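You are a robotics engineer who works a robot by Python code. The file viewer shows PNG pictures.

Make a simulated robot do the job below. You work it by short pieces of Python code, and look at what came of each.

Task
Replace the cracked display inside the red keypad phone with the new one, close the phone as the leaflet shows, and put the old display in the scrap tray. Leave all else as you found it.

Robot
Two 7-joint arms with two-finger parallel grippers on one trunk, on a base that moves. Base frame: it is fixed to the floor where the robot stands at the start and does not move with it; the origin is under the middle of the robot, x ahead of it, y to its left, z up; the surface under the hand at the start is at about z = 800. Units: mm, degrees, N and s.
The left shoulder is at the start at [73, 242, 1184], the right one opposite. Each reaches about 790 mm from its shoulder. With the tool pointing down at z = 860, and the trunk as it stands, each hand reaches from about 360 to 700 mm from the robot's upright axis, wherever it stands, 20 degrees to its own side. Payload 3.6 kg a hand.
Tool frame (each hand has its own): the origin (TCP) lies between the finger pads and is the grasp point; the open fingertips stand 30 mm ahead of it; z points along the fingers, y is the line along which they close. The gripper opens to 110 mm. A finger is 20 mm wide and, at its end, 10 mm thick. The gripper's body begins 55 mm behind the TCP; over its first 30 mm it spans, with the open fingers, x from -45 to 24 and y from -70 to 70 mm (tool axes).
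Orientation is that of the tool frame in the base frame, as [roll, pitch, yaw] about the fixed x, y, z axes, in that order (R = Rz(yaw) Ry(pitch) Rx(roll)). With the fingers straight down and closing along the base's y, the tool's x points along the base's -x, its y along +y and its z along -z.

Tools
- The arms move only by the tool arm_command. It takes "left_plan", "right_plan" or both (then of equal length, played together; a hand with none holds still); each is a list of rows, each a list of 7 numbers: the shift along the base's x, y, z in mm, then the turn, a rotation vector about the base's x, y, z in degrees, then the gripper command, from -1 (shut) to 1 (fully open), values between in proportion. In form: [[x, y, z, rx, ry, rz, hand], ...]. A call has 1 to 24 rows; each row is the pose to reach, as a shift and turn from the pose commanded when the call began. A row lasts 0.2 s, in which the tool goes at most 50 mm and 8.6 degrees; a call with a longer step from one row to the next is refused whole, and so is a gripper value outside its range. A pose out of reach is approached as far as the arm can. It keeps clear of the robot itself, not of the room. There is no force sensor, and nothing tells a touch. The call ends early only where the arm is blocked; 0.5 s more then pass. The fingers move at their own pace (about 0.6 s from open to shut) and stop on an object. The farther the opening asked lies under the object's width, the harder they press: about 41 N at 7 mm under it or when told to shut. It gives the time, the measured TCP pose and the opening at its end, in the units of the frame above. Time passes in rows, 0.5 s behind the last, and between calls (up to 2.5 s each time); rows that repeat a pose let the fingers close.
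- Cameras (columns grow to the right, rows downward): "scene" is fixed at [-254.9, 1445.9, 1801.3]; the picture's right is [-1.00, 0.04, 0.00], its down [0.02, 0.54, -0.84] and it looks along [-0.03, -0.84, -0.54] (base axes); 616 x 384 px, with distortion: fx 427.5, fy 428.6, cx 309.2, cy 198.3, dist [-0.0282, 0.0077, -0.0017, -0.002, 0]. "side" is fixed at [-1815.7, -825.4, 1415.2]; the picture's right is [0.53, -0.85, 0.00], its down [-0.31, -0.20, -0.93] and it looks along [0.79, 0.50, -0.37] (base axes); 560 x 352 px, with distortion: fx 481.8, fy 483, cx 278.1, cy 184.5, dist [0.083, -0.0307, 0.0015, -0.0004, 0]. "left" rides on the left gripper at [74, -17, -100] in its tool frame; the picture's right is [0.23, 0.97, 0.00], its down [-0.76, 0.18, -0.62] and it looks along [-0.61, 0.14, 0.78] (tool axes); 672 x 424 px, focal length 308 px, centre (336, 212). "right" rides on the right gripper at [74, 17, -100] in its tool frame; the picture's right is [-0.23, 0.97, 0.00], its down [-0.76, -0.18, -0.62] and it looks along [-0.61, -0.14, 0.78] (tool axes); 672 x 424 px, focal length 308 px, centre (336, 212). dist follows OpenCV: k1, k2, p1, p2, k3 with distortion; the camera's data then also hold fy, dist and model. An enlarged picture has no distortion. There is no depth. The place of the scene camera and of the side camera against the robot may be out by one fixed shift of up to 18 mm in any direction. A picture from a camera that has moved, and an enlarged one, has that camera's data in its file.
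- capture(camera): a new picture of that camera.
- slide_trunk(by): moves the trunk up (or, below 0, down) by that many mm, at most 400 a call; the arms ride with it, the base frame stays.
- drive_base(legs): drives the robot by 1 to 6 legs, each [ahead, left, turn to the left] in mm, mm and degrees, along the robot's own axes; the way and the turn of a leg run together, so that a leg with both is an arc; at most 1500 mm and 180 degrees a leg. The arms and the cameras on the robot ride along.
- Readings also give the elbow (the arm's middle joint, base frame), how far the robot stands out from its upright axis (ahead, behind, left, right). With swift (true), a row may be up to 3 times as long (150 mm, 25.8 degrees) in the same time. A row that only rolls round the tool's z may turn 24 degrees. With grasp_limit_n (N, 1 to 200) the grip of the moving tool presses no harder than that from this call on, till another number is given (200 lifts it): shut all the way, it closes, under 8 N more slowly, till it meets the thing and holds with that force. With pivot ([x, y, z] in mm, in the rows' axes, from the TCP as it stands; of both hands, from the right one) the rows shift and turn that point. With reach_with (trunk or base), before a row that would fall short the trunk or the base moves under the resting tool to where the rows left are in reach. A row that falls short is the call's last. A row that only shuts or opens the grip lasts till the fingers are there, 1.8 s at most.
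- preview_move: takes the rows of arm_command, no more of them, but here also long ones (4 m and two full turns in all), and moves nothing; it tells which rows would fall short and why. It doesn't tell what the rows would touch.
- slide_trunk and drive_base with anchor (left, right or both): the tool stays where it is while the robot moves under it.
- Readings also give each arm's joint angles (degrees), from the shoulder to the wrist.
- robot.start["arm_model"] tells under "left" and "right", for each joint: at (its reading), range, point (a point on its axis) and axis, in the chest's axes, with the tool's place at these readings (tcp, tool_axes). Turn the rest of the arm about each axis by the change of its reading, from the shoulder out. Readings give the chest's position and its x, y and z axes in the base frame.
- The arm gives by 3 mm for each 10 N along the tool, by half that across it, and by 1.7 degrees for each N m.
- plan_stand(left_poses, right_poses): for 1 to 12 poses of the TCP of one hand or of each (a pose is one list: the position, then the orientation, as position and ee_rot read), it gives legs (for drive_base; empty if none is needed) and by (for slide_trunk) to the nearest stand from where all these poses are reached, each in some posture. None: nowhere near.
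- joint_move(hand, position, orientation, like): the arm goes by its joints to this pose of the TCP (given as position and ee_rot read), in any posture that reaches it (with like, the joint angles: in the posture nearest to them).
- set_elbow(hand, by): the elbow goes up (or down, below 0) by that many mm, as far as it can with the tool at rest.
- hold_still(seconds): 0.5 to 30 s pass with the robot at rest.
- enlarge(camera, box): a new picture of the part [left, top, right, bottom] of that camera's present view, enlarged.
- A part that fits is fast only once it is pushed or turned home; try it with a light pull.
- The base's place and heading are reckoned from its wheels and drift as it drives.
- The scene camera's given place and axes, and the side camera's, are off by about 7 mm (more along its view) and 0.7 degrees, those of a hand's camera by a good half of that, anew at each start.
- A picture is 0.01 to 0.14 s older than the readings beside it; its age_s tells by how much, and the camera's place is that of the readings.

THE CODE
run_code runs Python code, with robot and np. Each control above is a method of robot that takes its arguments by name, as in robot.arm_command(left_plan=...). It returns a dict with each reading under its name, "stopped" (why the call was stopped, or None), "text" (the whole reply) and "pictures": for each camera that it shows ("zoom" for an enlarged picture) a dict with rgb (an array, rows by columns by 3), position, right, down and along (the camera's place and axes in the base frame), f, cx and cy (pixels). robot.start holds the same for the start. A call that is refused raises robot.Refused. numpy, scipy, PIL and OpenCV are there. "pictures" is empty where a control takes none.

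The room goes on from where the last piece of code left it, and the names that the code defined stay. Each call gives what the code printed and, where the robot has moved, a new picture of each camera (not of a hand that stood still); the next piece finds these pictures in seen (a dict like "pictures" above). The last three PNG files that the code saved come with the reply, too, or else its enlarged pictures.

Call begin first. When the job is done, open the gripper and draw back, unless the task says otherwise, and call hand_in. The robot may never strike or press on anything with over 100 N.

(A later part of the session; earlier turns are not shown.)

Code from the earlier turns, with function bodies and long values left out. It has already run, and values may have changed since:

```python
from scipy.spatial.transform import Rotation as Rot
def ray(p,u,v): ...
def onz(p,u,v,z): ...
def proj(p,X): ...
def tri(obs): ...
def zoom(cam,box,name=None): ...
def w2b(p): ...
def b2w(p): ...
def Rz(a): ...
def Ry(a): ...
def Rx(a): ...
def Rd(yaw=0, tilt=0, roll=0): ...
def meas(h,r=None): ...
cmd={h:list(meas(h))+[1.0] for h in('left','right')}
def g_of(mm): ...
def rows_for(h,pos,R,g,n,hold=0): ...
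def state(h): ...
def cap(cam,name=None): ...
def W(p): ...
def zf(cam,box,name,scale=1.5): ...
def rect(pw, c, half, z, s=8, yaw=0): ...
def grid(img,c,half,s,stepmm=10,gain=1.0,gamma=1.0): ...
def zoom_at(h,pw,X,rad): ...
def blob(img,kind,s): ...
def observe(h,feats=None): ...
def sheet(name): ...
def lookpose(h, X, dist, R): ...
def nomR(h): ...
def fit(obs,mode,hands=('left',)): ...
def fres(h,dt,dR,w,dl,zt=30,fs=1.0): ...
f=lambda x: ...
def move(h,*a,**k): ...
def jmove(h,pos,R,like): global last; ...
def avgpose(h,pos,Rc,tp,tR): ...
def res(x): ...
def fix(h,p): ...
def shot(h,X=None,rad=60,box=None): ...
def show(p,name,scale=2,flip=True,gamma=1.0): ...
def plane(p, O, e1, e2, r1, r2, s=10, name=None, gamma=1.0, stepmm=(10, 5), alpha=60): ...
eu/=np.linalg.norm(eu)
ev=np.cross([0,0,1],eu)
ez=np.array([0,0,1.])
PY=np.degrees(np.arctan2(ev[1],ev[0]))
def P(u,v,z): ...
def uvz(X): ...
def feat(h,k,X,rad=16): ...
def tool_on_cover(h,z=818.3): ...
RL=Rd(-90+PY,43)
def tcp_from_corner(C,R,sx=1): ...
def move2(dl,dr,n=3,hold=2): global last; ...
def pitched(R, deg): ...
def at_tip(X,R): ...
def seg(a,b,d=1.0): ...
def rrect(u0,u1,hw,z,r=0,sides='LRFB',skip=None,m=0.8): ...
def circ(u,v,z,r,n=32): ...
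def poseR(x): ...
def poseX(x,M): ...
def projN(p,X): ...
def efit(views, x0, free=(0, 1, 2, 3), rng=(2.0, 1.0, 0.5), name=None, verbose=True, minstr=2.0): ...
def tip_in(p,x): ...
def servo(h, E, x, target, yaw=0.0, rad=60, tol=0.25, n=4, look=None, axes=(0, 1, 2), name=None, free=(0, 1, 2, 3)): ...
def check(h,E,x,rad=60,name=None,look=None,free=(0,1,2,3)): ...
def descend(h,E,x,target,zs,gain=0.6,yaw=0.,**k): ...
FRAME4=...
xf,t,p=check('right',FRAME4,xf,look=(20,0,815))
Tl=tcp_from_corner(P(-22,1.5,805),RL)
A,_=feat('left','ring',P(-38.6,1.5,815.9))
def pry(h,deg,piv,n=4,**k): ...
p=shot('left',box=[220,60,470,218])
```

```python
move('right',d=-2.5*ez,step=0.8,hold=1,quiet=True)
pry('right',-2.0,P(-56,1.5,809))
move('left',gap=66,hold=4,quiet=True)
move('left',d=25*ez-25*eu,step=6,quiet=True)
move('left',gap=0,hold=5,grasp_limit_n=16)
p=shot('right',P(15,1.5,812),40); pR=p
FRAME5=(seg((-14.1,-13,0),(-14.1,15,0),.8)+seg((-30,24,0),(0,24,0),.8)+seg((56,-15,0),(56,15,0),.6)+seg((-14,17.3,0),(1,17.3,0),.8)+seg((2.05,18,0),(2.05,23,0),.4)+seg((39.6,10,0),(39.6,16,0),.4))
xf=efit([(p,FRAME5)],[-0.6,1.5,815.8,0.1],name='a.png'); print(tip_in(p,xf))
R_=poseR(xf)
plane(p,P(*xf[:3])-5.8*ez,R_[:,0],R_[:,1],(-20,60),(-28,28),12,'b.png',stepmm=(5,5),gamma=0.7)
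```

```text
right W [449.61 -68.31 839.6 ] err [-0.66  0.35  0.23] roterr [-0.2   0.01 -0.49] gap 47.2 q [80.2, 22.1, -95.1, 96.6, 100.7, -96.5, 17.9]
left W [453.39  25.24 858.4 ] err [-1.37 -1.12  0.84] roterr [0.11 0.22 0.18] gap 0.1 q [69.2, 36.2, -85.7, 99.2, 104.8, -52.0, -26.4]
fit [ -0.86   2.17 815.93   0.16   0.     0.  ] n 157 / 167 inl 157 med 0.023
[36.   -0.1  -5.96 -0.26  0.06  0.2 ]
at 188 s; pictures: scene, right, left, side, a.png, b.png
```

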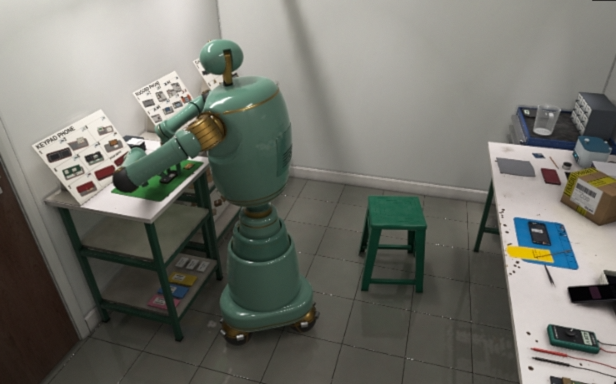

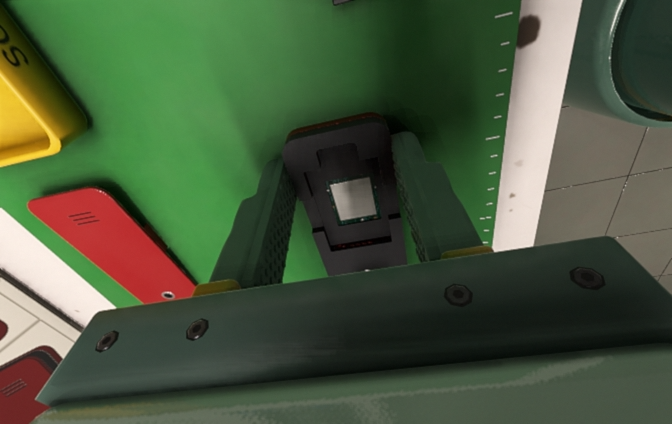

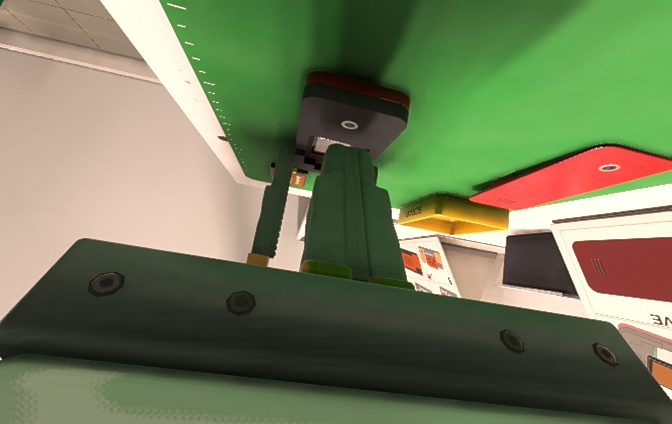

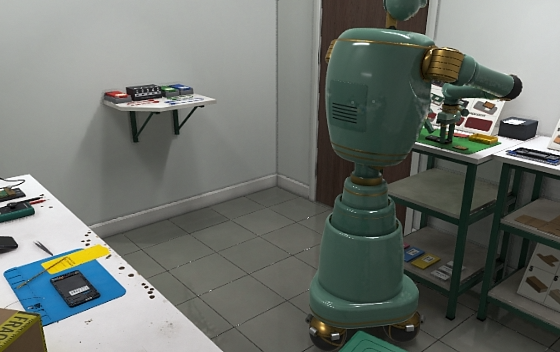

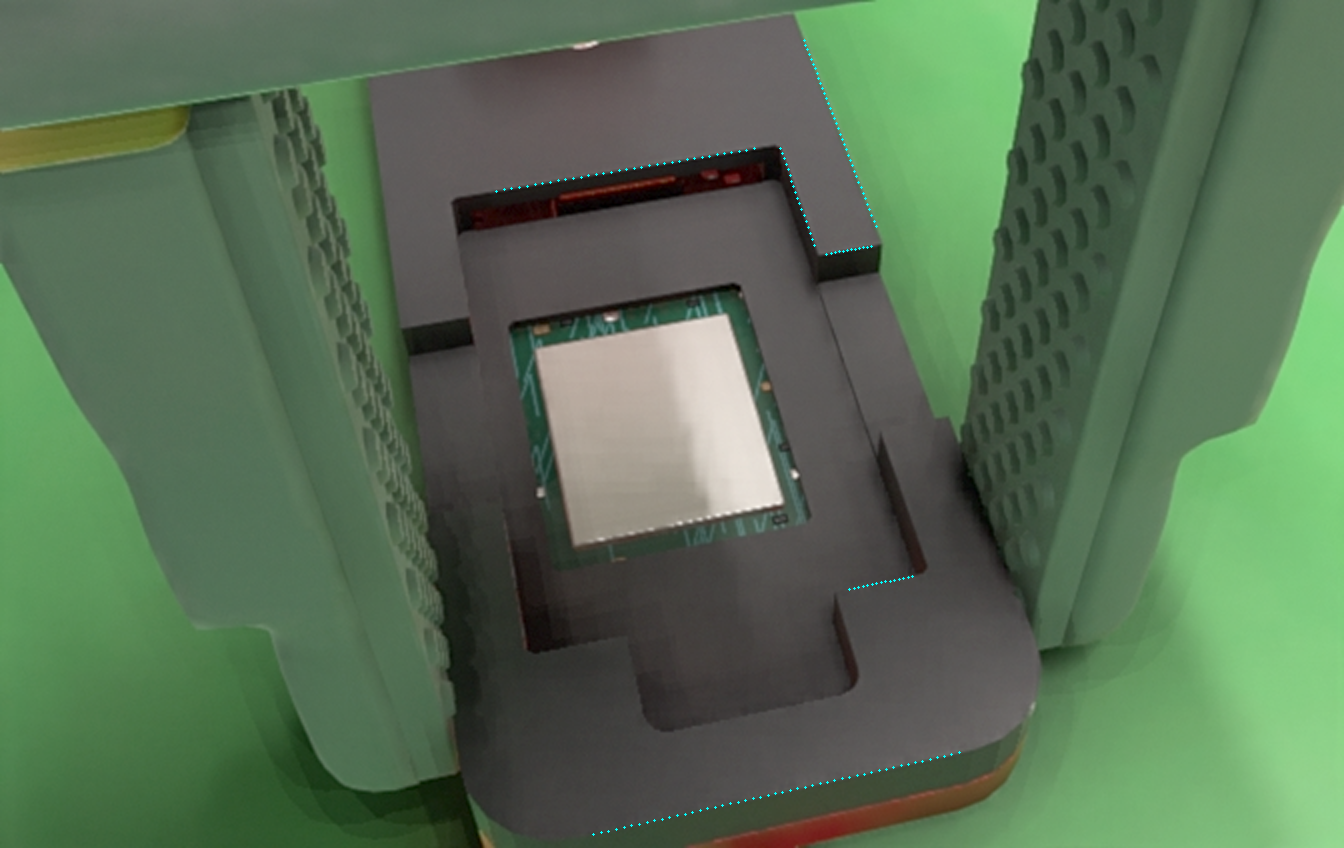

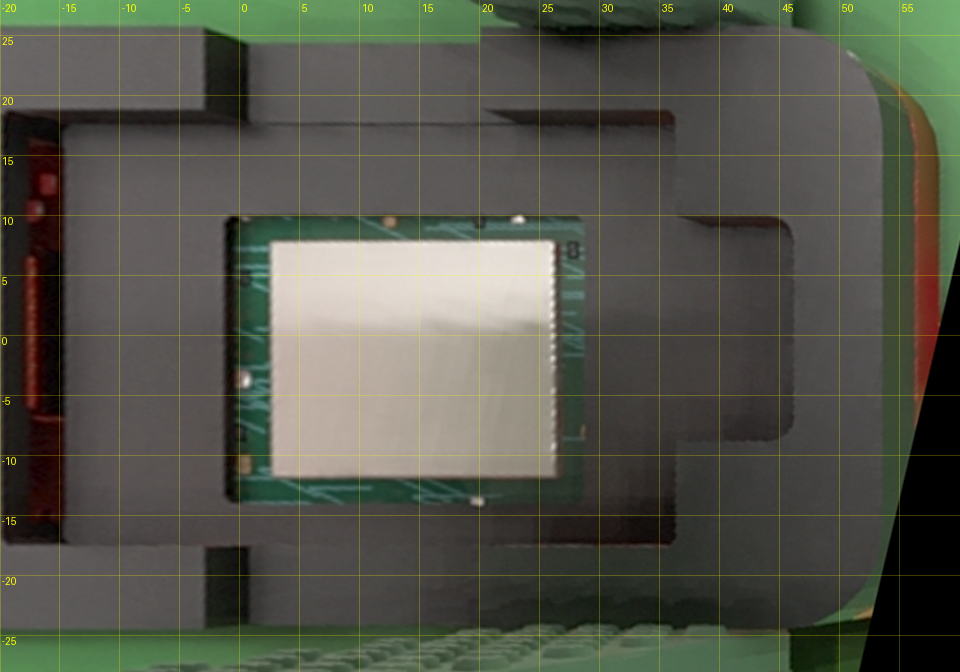

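```python
RL2=Rd(-90+PY,52)
Tp=tcp_from_corner(P(10,0.1,810),RL2)
move('left',Tp+22*ez-30*eu,RL2,step=10,rstep=3,hold=1)
move('left',Tp+9*ez-6*eu,step=5,hold=2)
p=shot('right',P(15,1.5,812),34); show(p,'a.png',gamma=0.7)
zoom('side',[410,108,470,148],'b.png')
q=shot('left',box=[220,60,470,218]); show(q,'c.png',gamma=0.7); print('corner',uvz(q['tp']+q['tR']@[10,0,30]))
```

```text
left W [451.64   2.49 857.5 ] err [ 1.06 -1.35 -0.85] roterr [ 0.31  0.24 -0.03] gap 0.1 q [63.4, 34.8, -81.4, 97.1, 109.0, -46.8, -36.4]
left W [449.21 -21.75 844.1 ] err [-0.54 -1.6  -1.25] roterr [ 0.31  0.3  -0.01] gap 0.1 q [63.4, 30.5, -83.3, 93.9, 106.6, -44.5, -35.7]
corner [  6.33  -0.36 818.12]
at 191 s; pictures: scene, left, side, a.png, b.png, c.png
```

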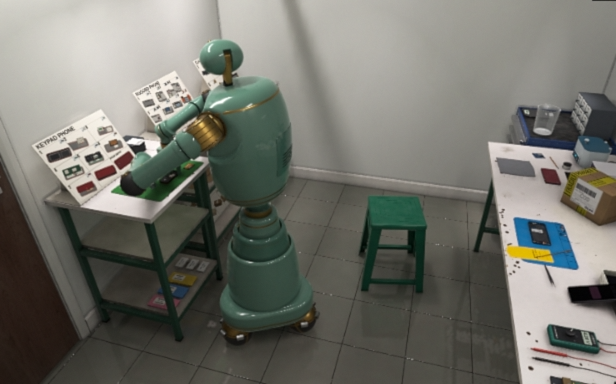

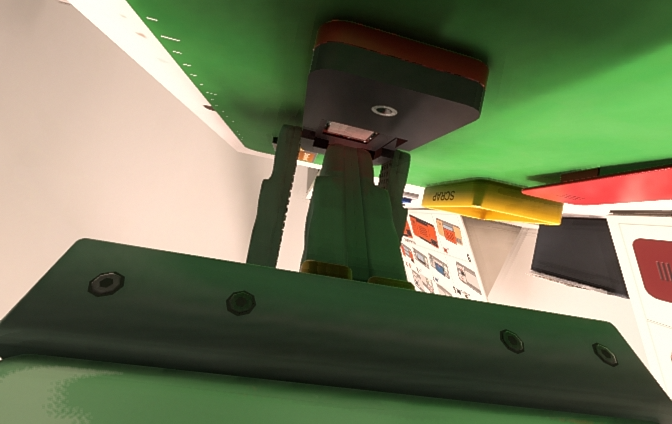

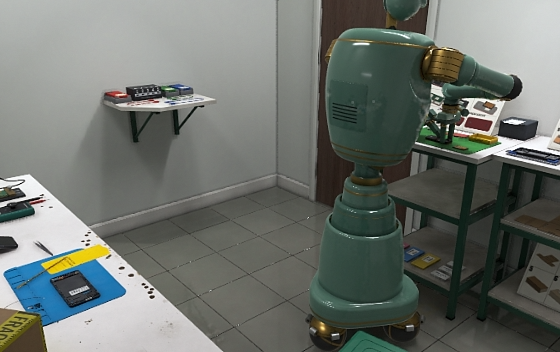

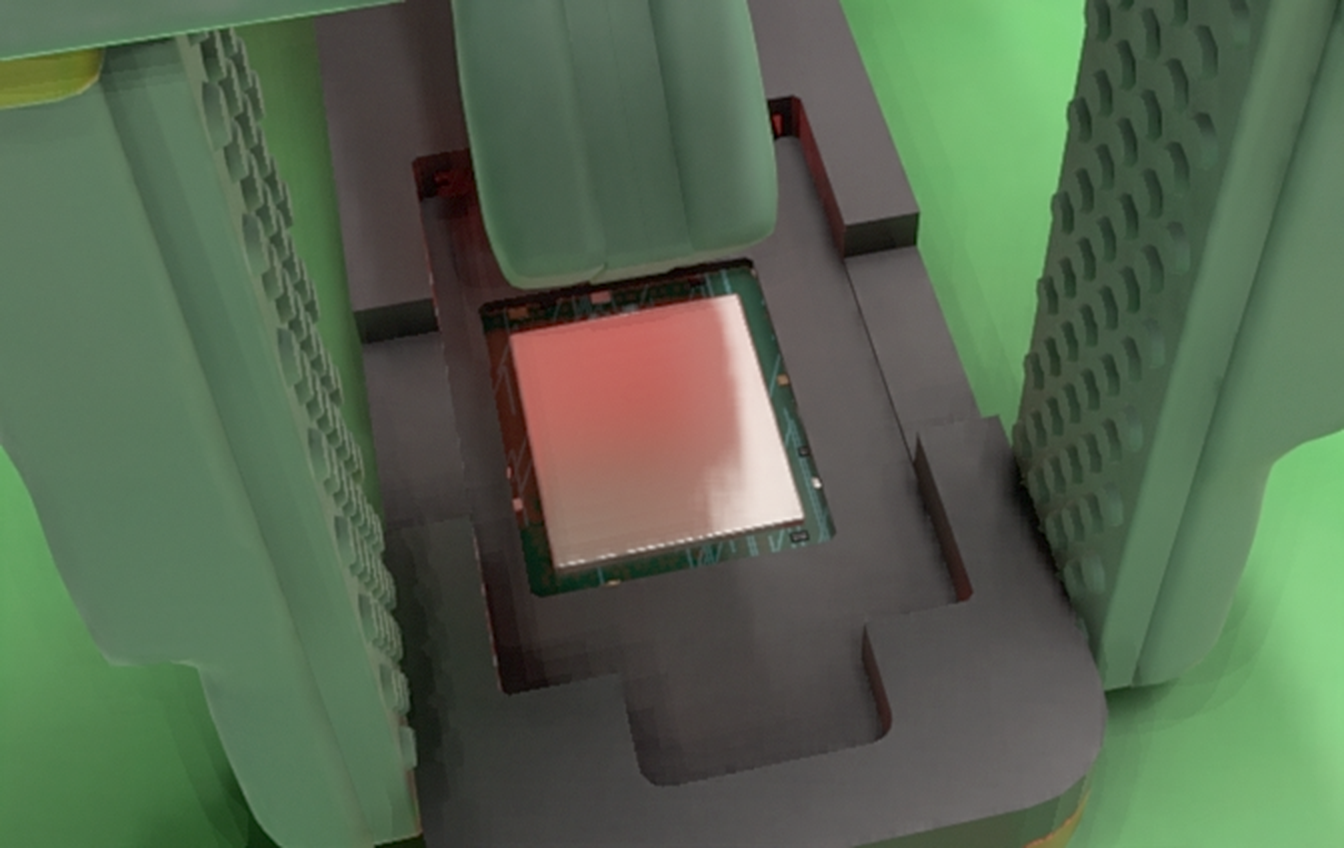

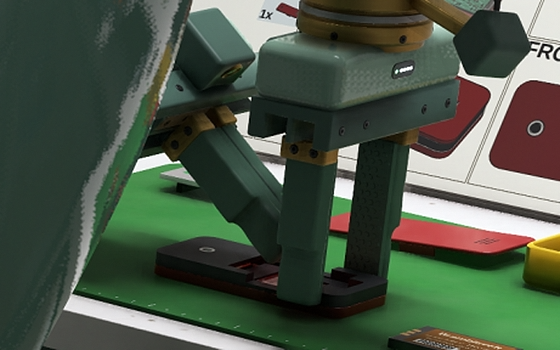

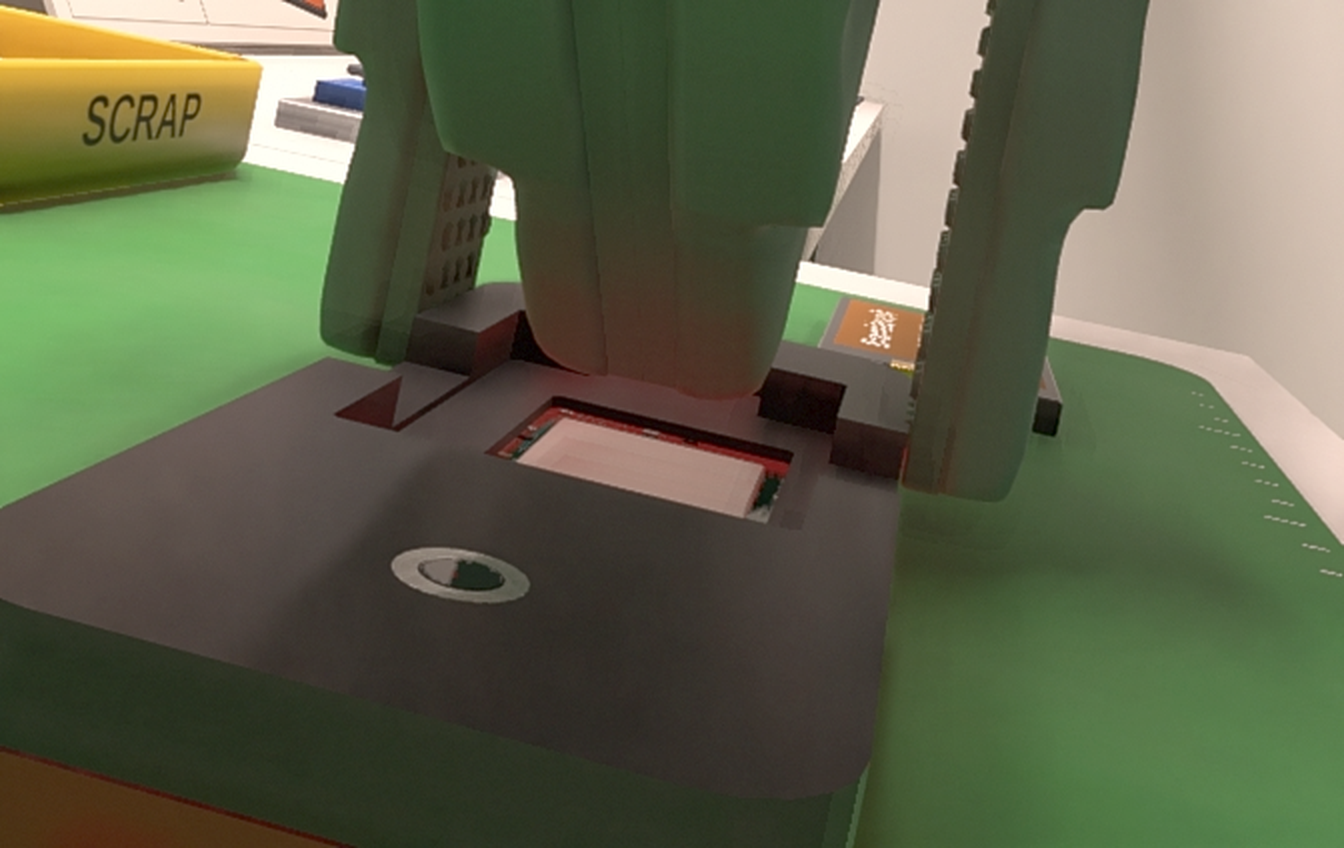

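```python
move('left',d=3.5*eu+0.3*ev-6*ez,step=2,hold=2)
q=shot('left',box=[270,90,430,191]); print('corner',uvz(q['tp']+q['tR']@[10,0,30]))
p=shot('right',P(15,1.5,812),26); show(p,'a.png',gamma=0.7); show(q,'c.png',gamma=0.7)
```

```text
left W [449.85 -24.07 838.6 ] err [-0.07 -0.41 -0.75] roterr [ 0.41  0.3  -0.01] gap 0.1 q [62.7, 29.7, -83.3, 92.9, 106.2, -44.1, -36.4]
corner [  8.39  -0.39 812.3 ]
at 192 s; pictures: scene, left, side, a.png, c.png
```

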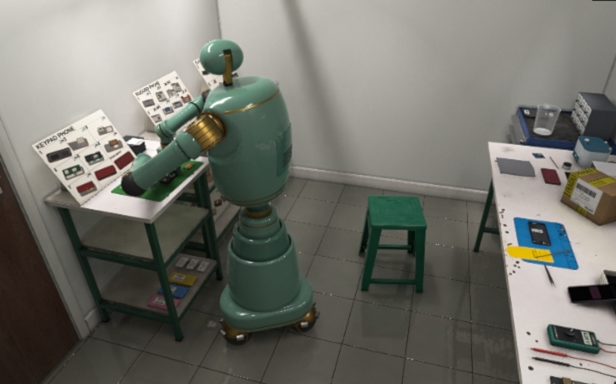

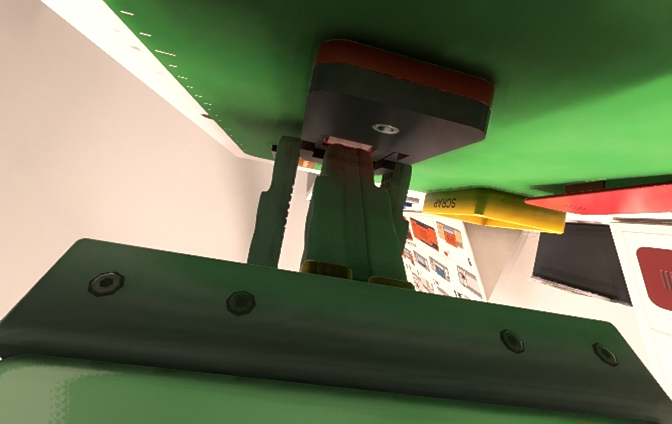

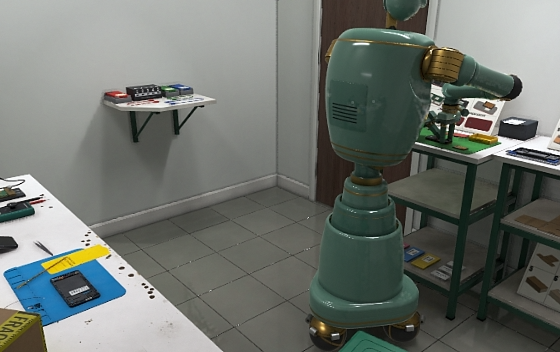

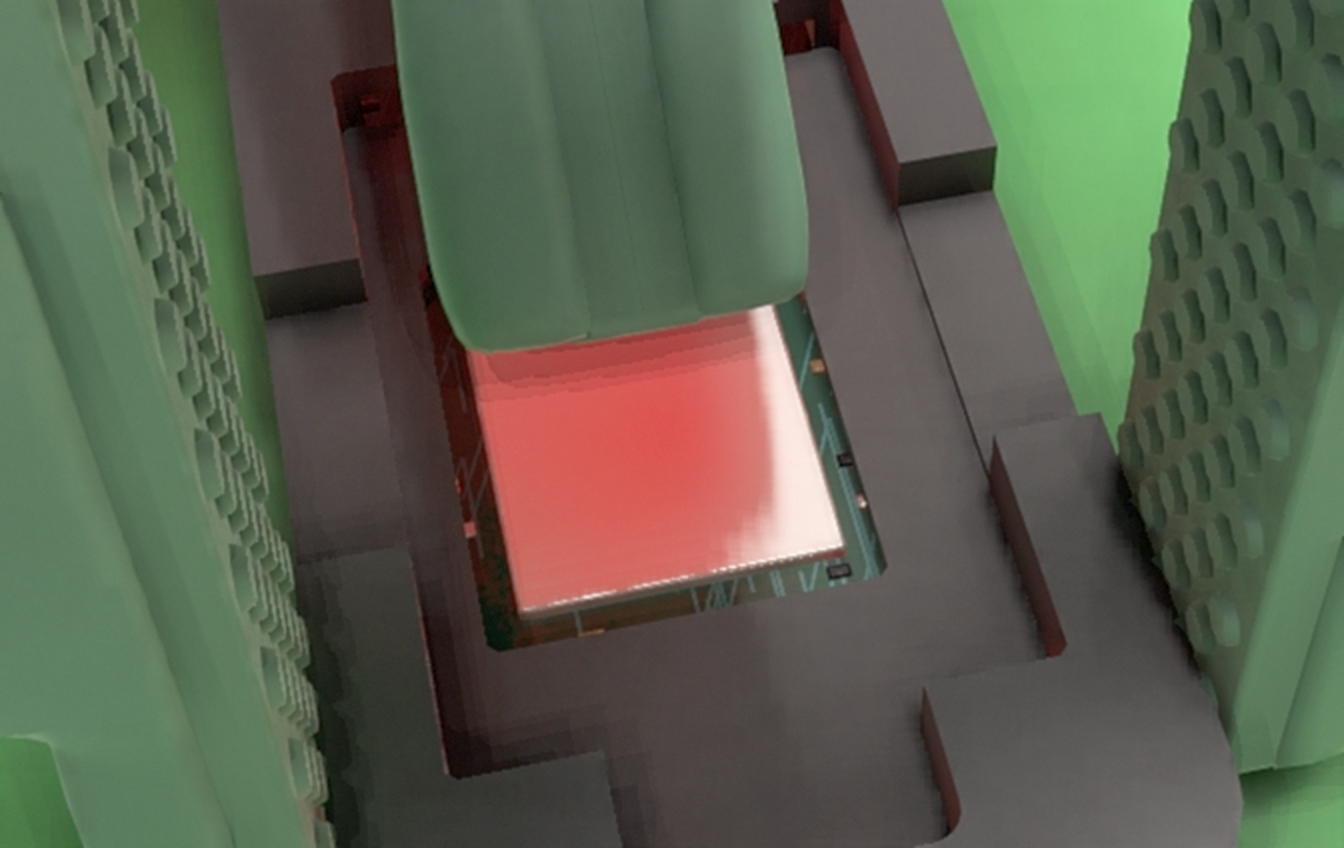

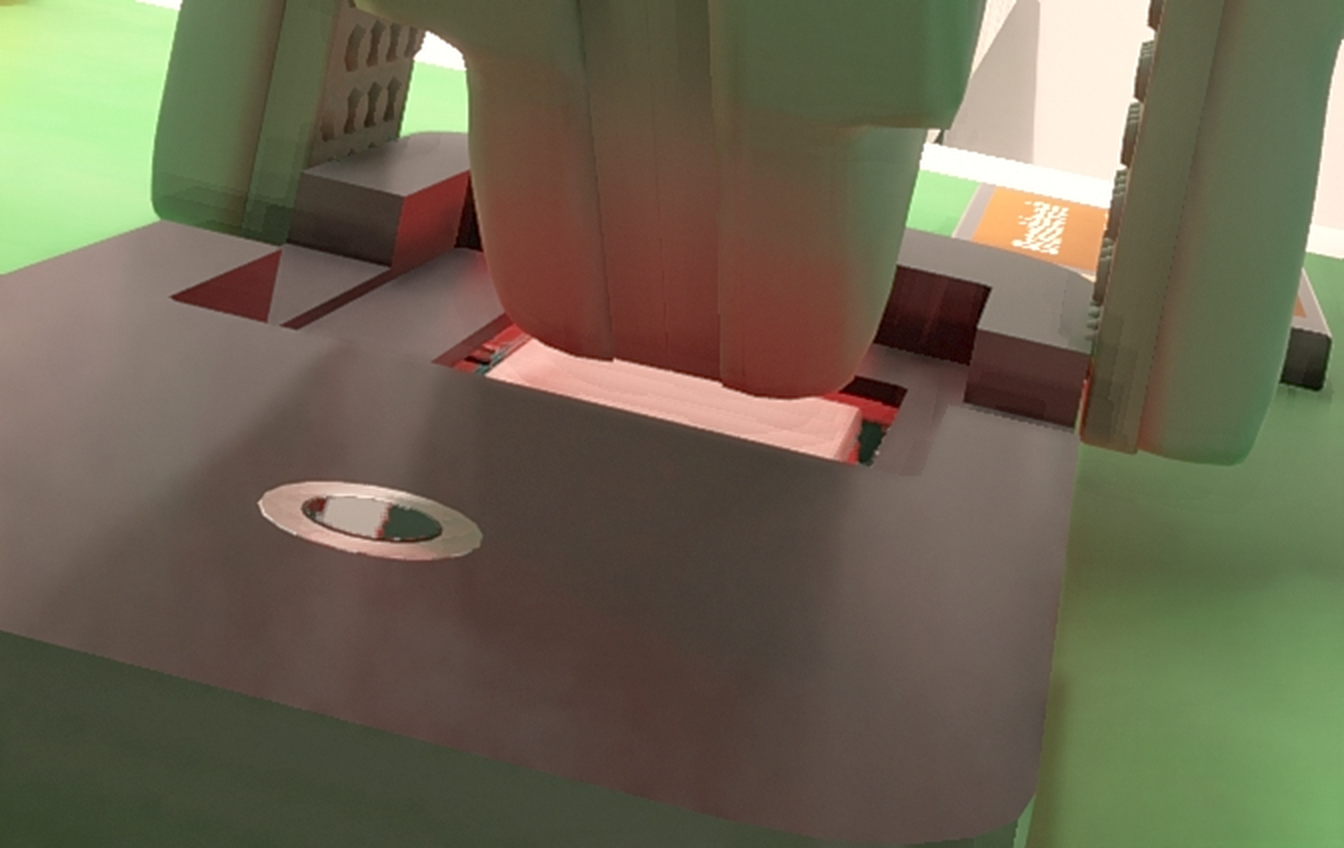

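```python
move('left',d=1.0*eu-4.3*ez,step=1,hold=2)
q=shot('left',box=[270,90,430,191]); print('corner',uvz(q['tp']+q['tR']@[10,0,30]))
move('right',d=3*ez,step=0.6,hold=3); state('left')
p=shot('right',P(30,1.5,812),34); show(p,'a.png',gamma=0.7)
q=shot('left',box=[270,30,510,181]); show(q,'c.png',gamma=0.7); zoom('side',[415,118,463,148],'b.png')
```

```text
left W [448.86 -25.54 835.6 ] err [-1.03 -0.88  0.55] roterr [ 0.41  0.3  -0.01] gap 0.1 q [62.3, 29.4, -83.3, 92.4, 106.1, -43.9, -36.8]
corner [  9.2   -0.75 809.5 ]
right W [450.51 -67.17 841.7 ] err [ 0.23  1.48 -0.67] roterr [-0.41 -0.19 -0.19] gap 47.2 q [80.4, 22.0, -95.2, 96.6, 100.8, -96.7, 18.0]
left W [449.74 -26.31 837.  ] err [-0.15 -1.65  1.95] roterr [-0.09  0.37 -0.09] gap 0.1 q [62.2, 29.5, -83.0, 92.3, 106.6, -43.9, -37.3]
at 195 s; pictures: scene, side, a.png, c.png, b.png
```

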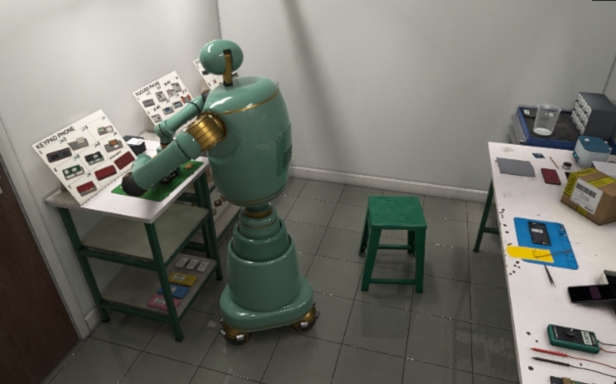

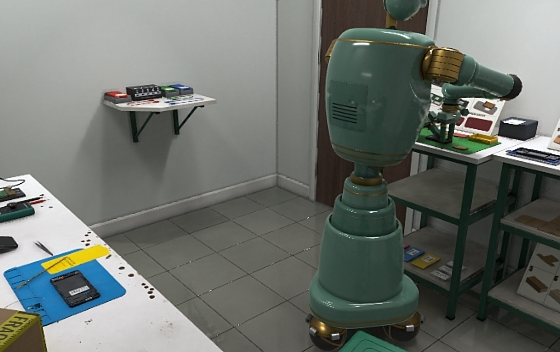

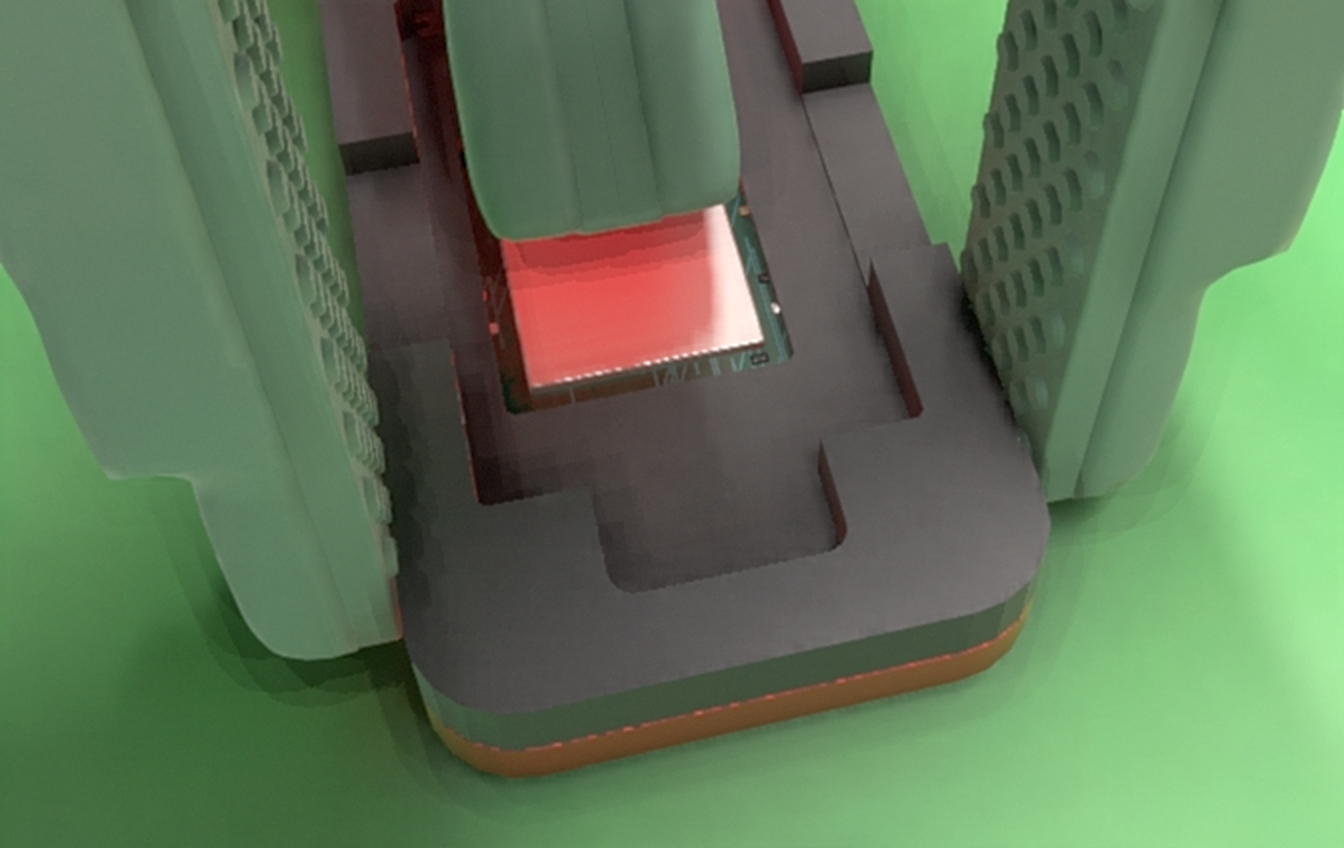

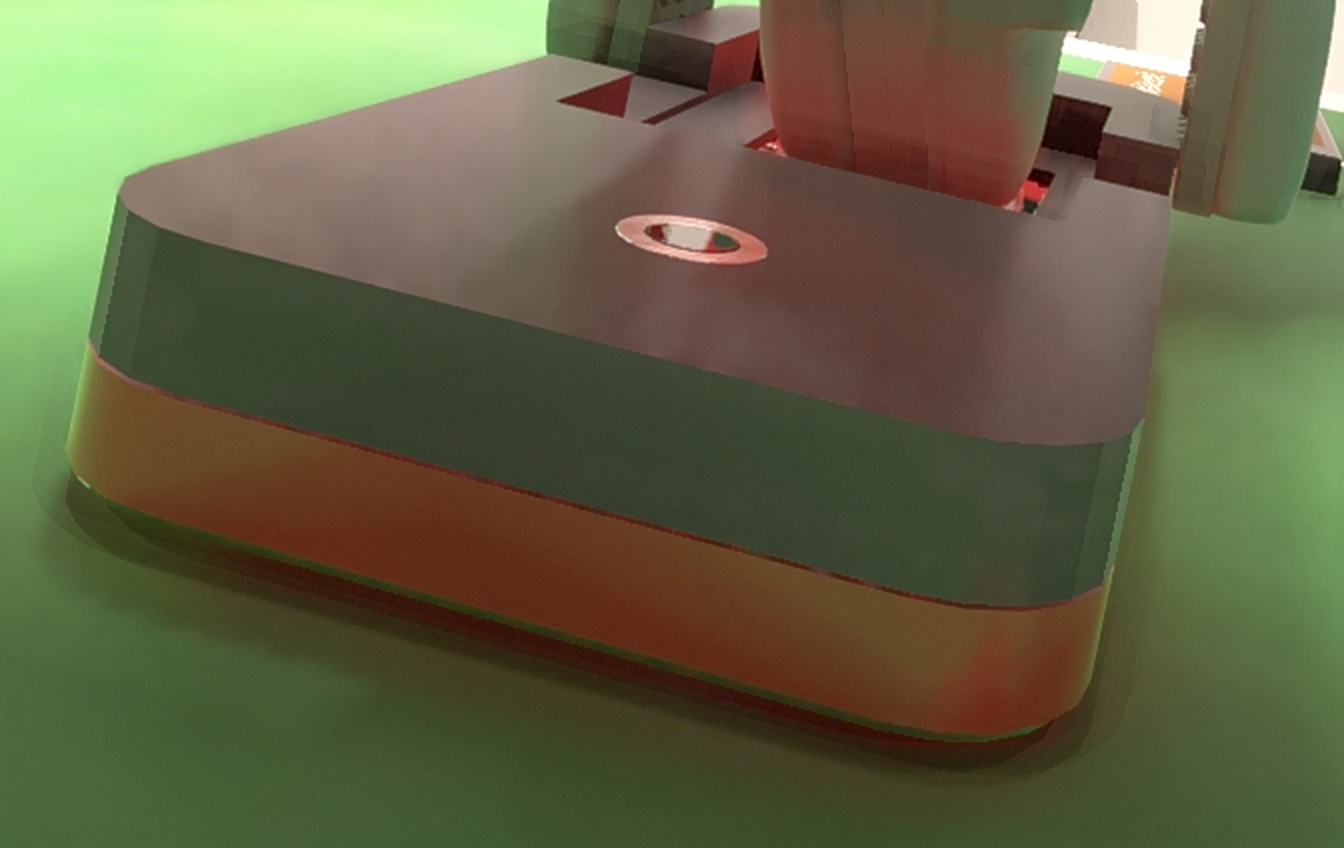

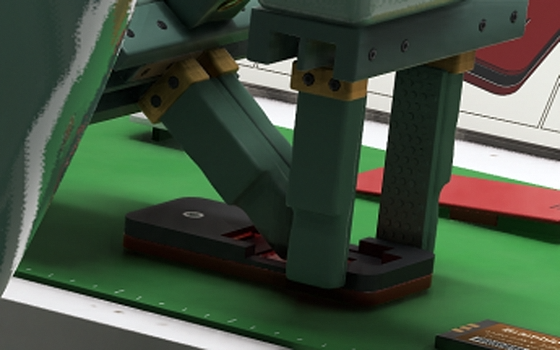

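```python
move2(-2.0*ez,1.5*ez,n=4,hold=3)
p=shot('right',P(30,1.5,812),34); show(p,'a.png',gamma=0.7)
q=shot('left',box=[270,30,510,181]); show(q,'c.png',gamma=0.7); zoom('side',[415,118,463,148],'b.png')
```

```text
None
left W [448.74 -25.48 835.6 ] err [-1.15 -0.82  2.55] roterr [ 0.01  0.18 -0.05] gap 0.1 q [61.9, 29.5, -82.9, 92.2, 106.7, -43.8, -37.9]
right W [450.85 -67.9  843.3 ] err [ 0.58  0.75 -0.57] roterr [-0.11 -0.2  -0.09] gap 47.2 q [80.6, 22.0, -95.0, 96.8, 101.0, -96.7, 18.0]
at 197 s; pictures: scene, side, a.png, c.png, b.png
```

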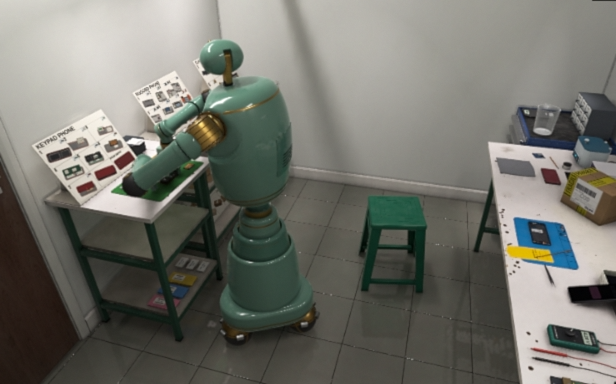

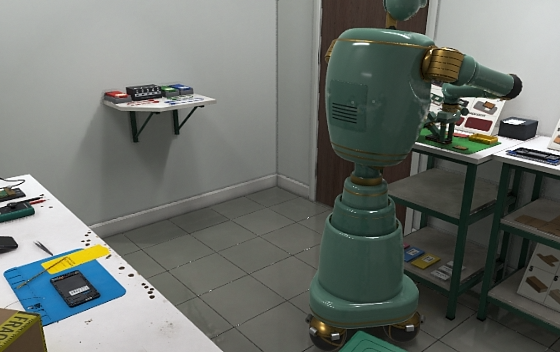

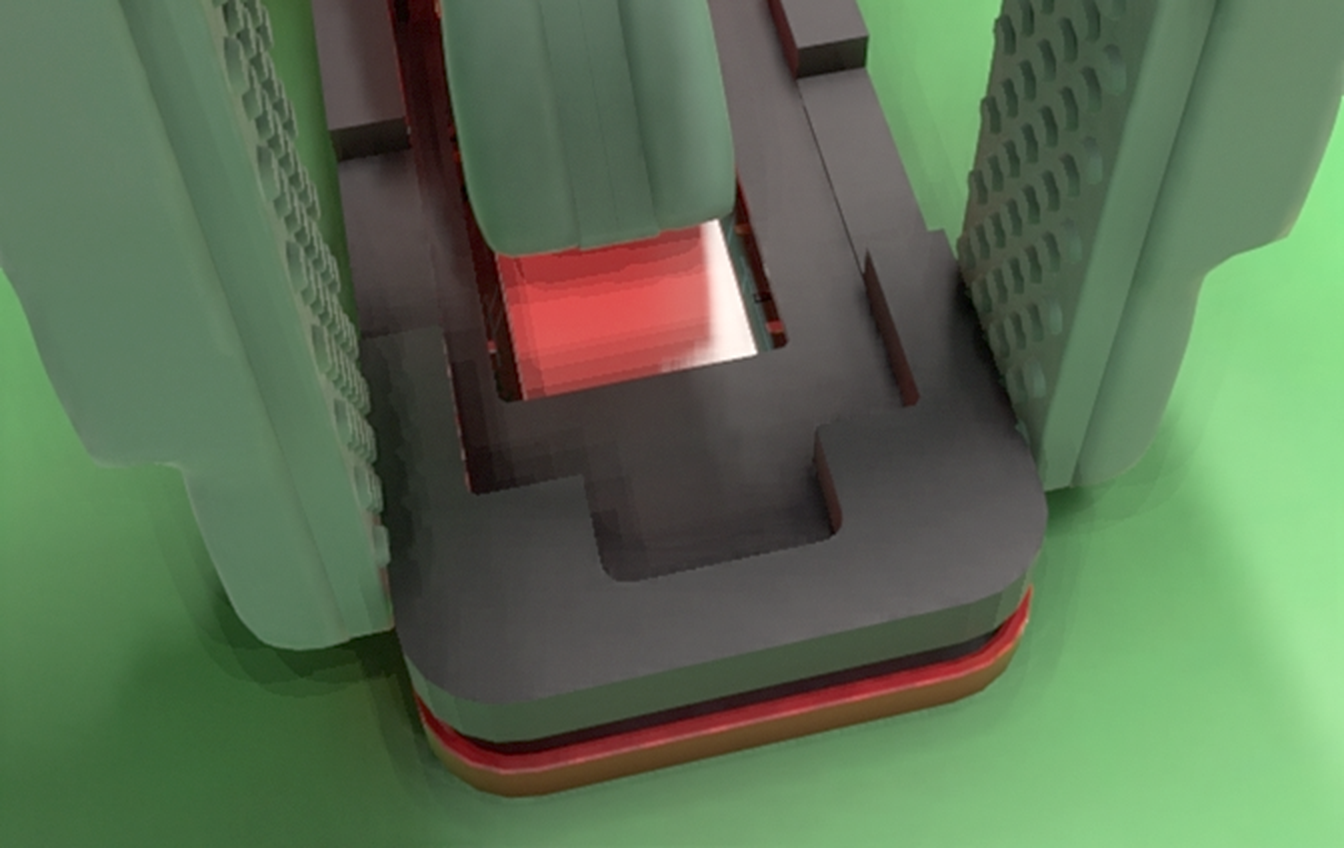

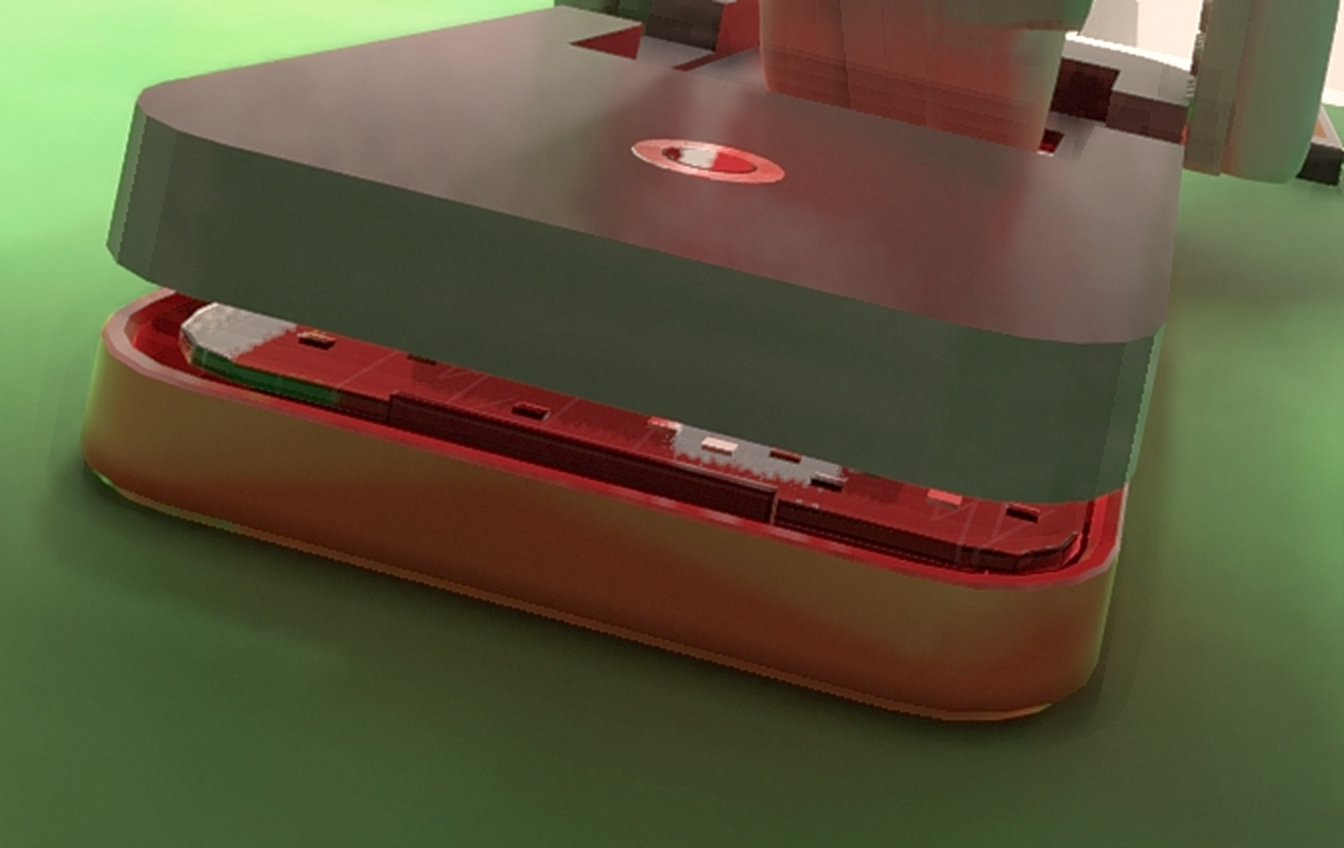

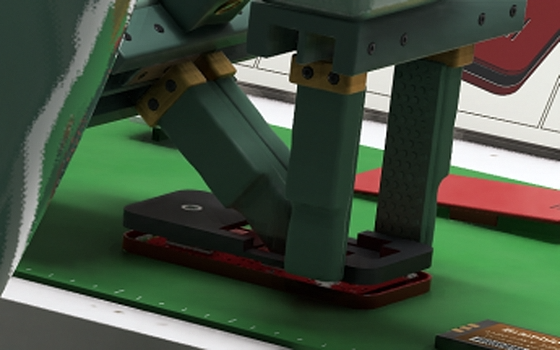

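```python
move('left',d=4.5*ez,step=1,quiet=True)
move('left',d=12*ez-10*eu,step=3,quiet=True)
move('left',d=20*ez-60*eu,step=12,quiet=True)
move('left',P(-125,1,862),RL,step=15,rstep=3,gap=110,quiet=True)
move('right',d=5*ez,step=1.5,quiet=True)
move('right',d=27*ez,step=6,hold=2)
q=shot('left',P(-20,0,825),36); show(q,'c.png',gamma=0.7); zoom('side',[415,114,463,144],'b.png')
```

```text
right W [449.36 -68.49 875.2 ] err [-0.91  0.16 -0.67] roterr [-0.11 -0.2  -0.09] gap 47.2 q [84.6, 23.1, -94.4, 99.7, 105.8, -99.3, 20.2]
at 205 s; pictures: scene, right, left, side, c.png, b.png
```

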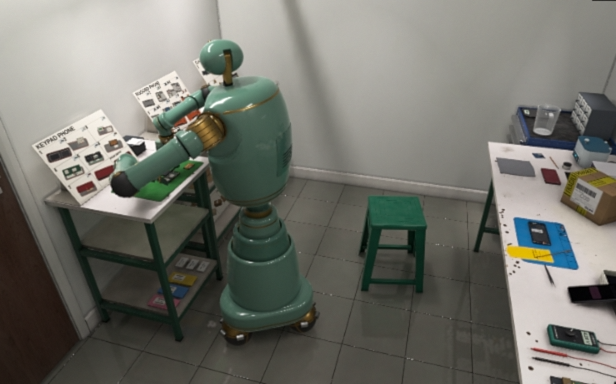

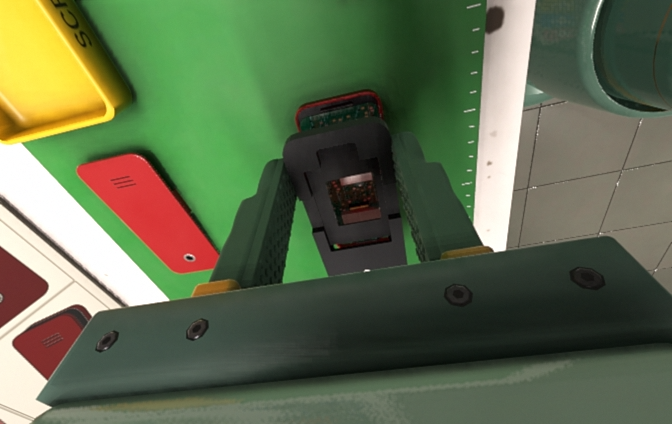

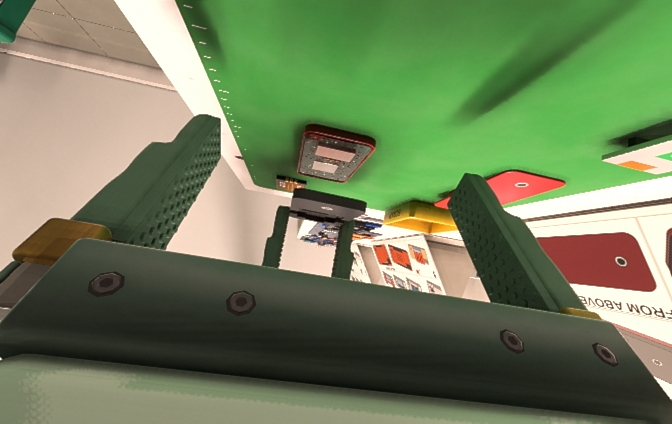

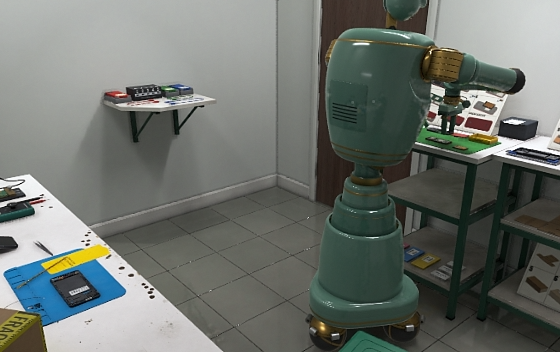

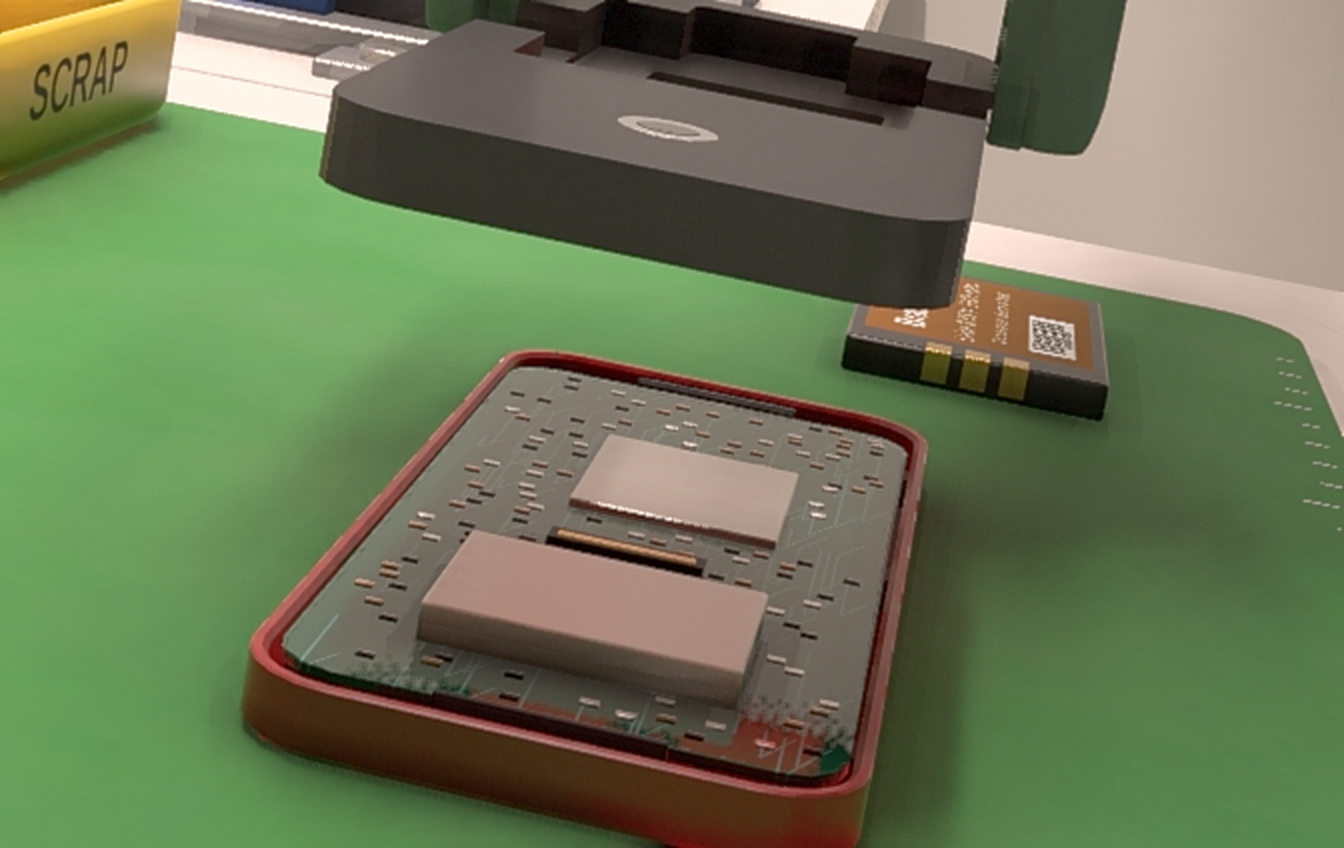

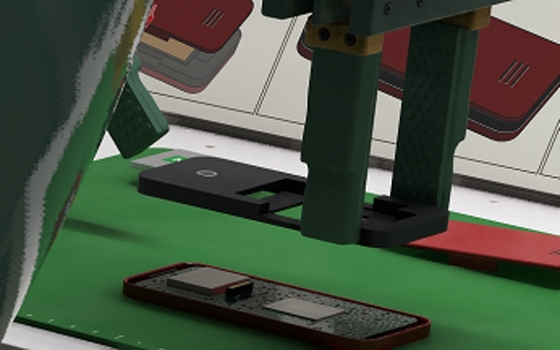

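```python
move('right',P(36,72,872),step=15,quiet=True)
move('right',P(36,72,838.5),step=8,hold=2)
q=shot('left',P(-10,72,808),30); show(q,'a.png',gamma=0.7)
move('right',d=-4.0*ez,step=1,hold=2)
q=shot('left',P(-10,72,808),30); show(q,'b.png',gamma=0.7)
```

```text
right W [519.42 -70.86 837.9 ] err [-0.47  1.24 -0.6 ] roterr [-0.11 -0.2  -0.09] gap 47.2 q [80.2, 16.9, -91.3, 78.1, 102.8, -95.9, 3.5]
right W [519.88 -73.23 834.1 ] err [-0.01 -1.14 -0.4 ] roterr [-0.11 -0.2  -0.09] gap 47.2 q [79.7, 16.9, -91.4, 77.8, 102.2, -95.4, 3.1]
at 210 s; pictures: scene, right, side, a.png, b.png
```

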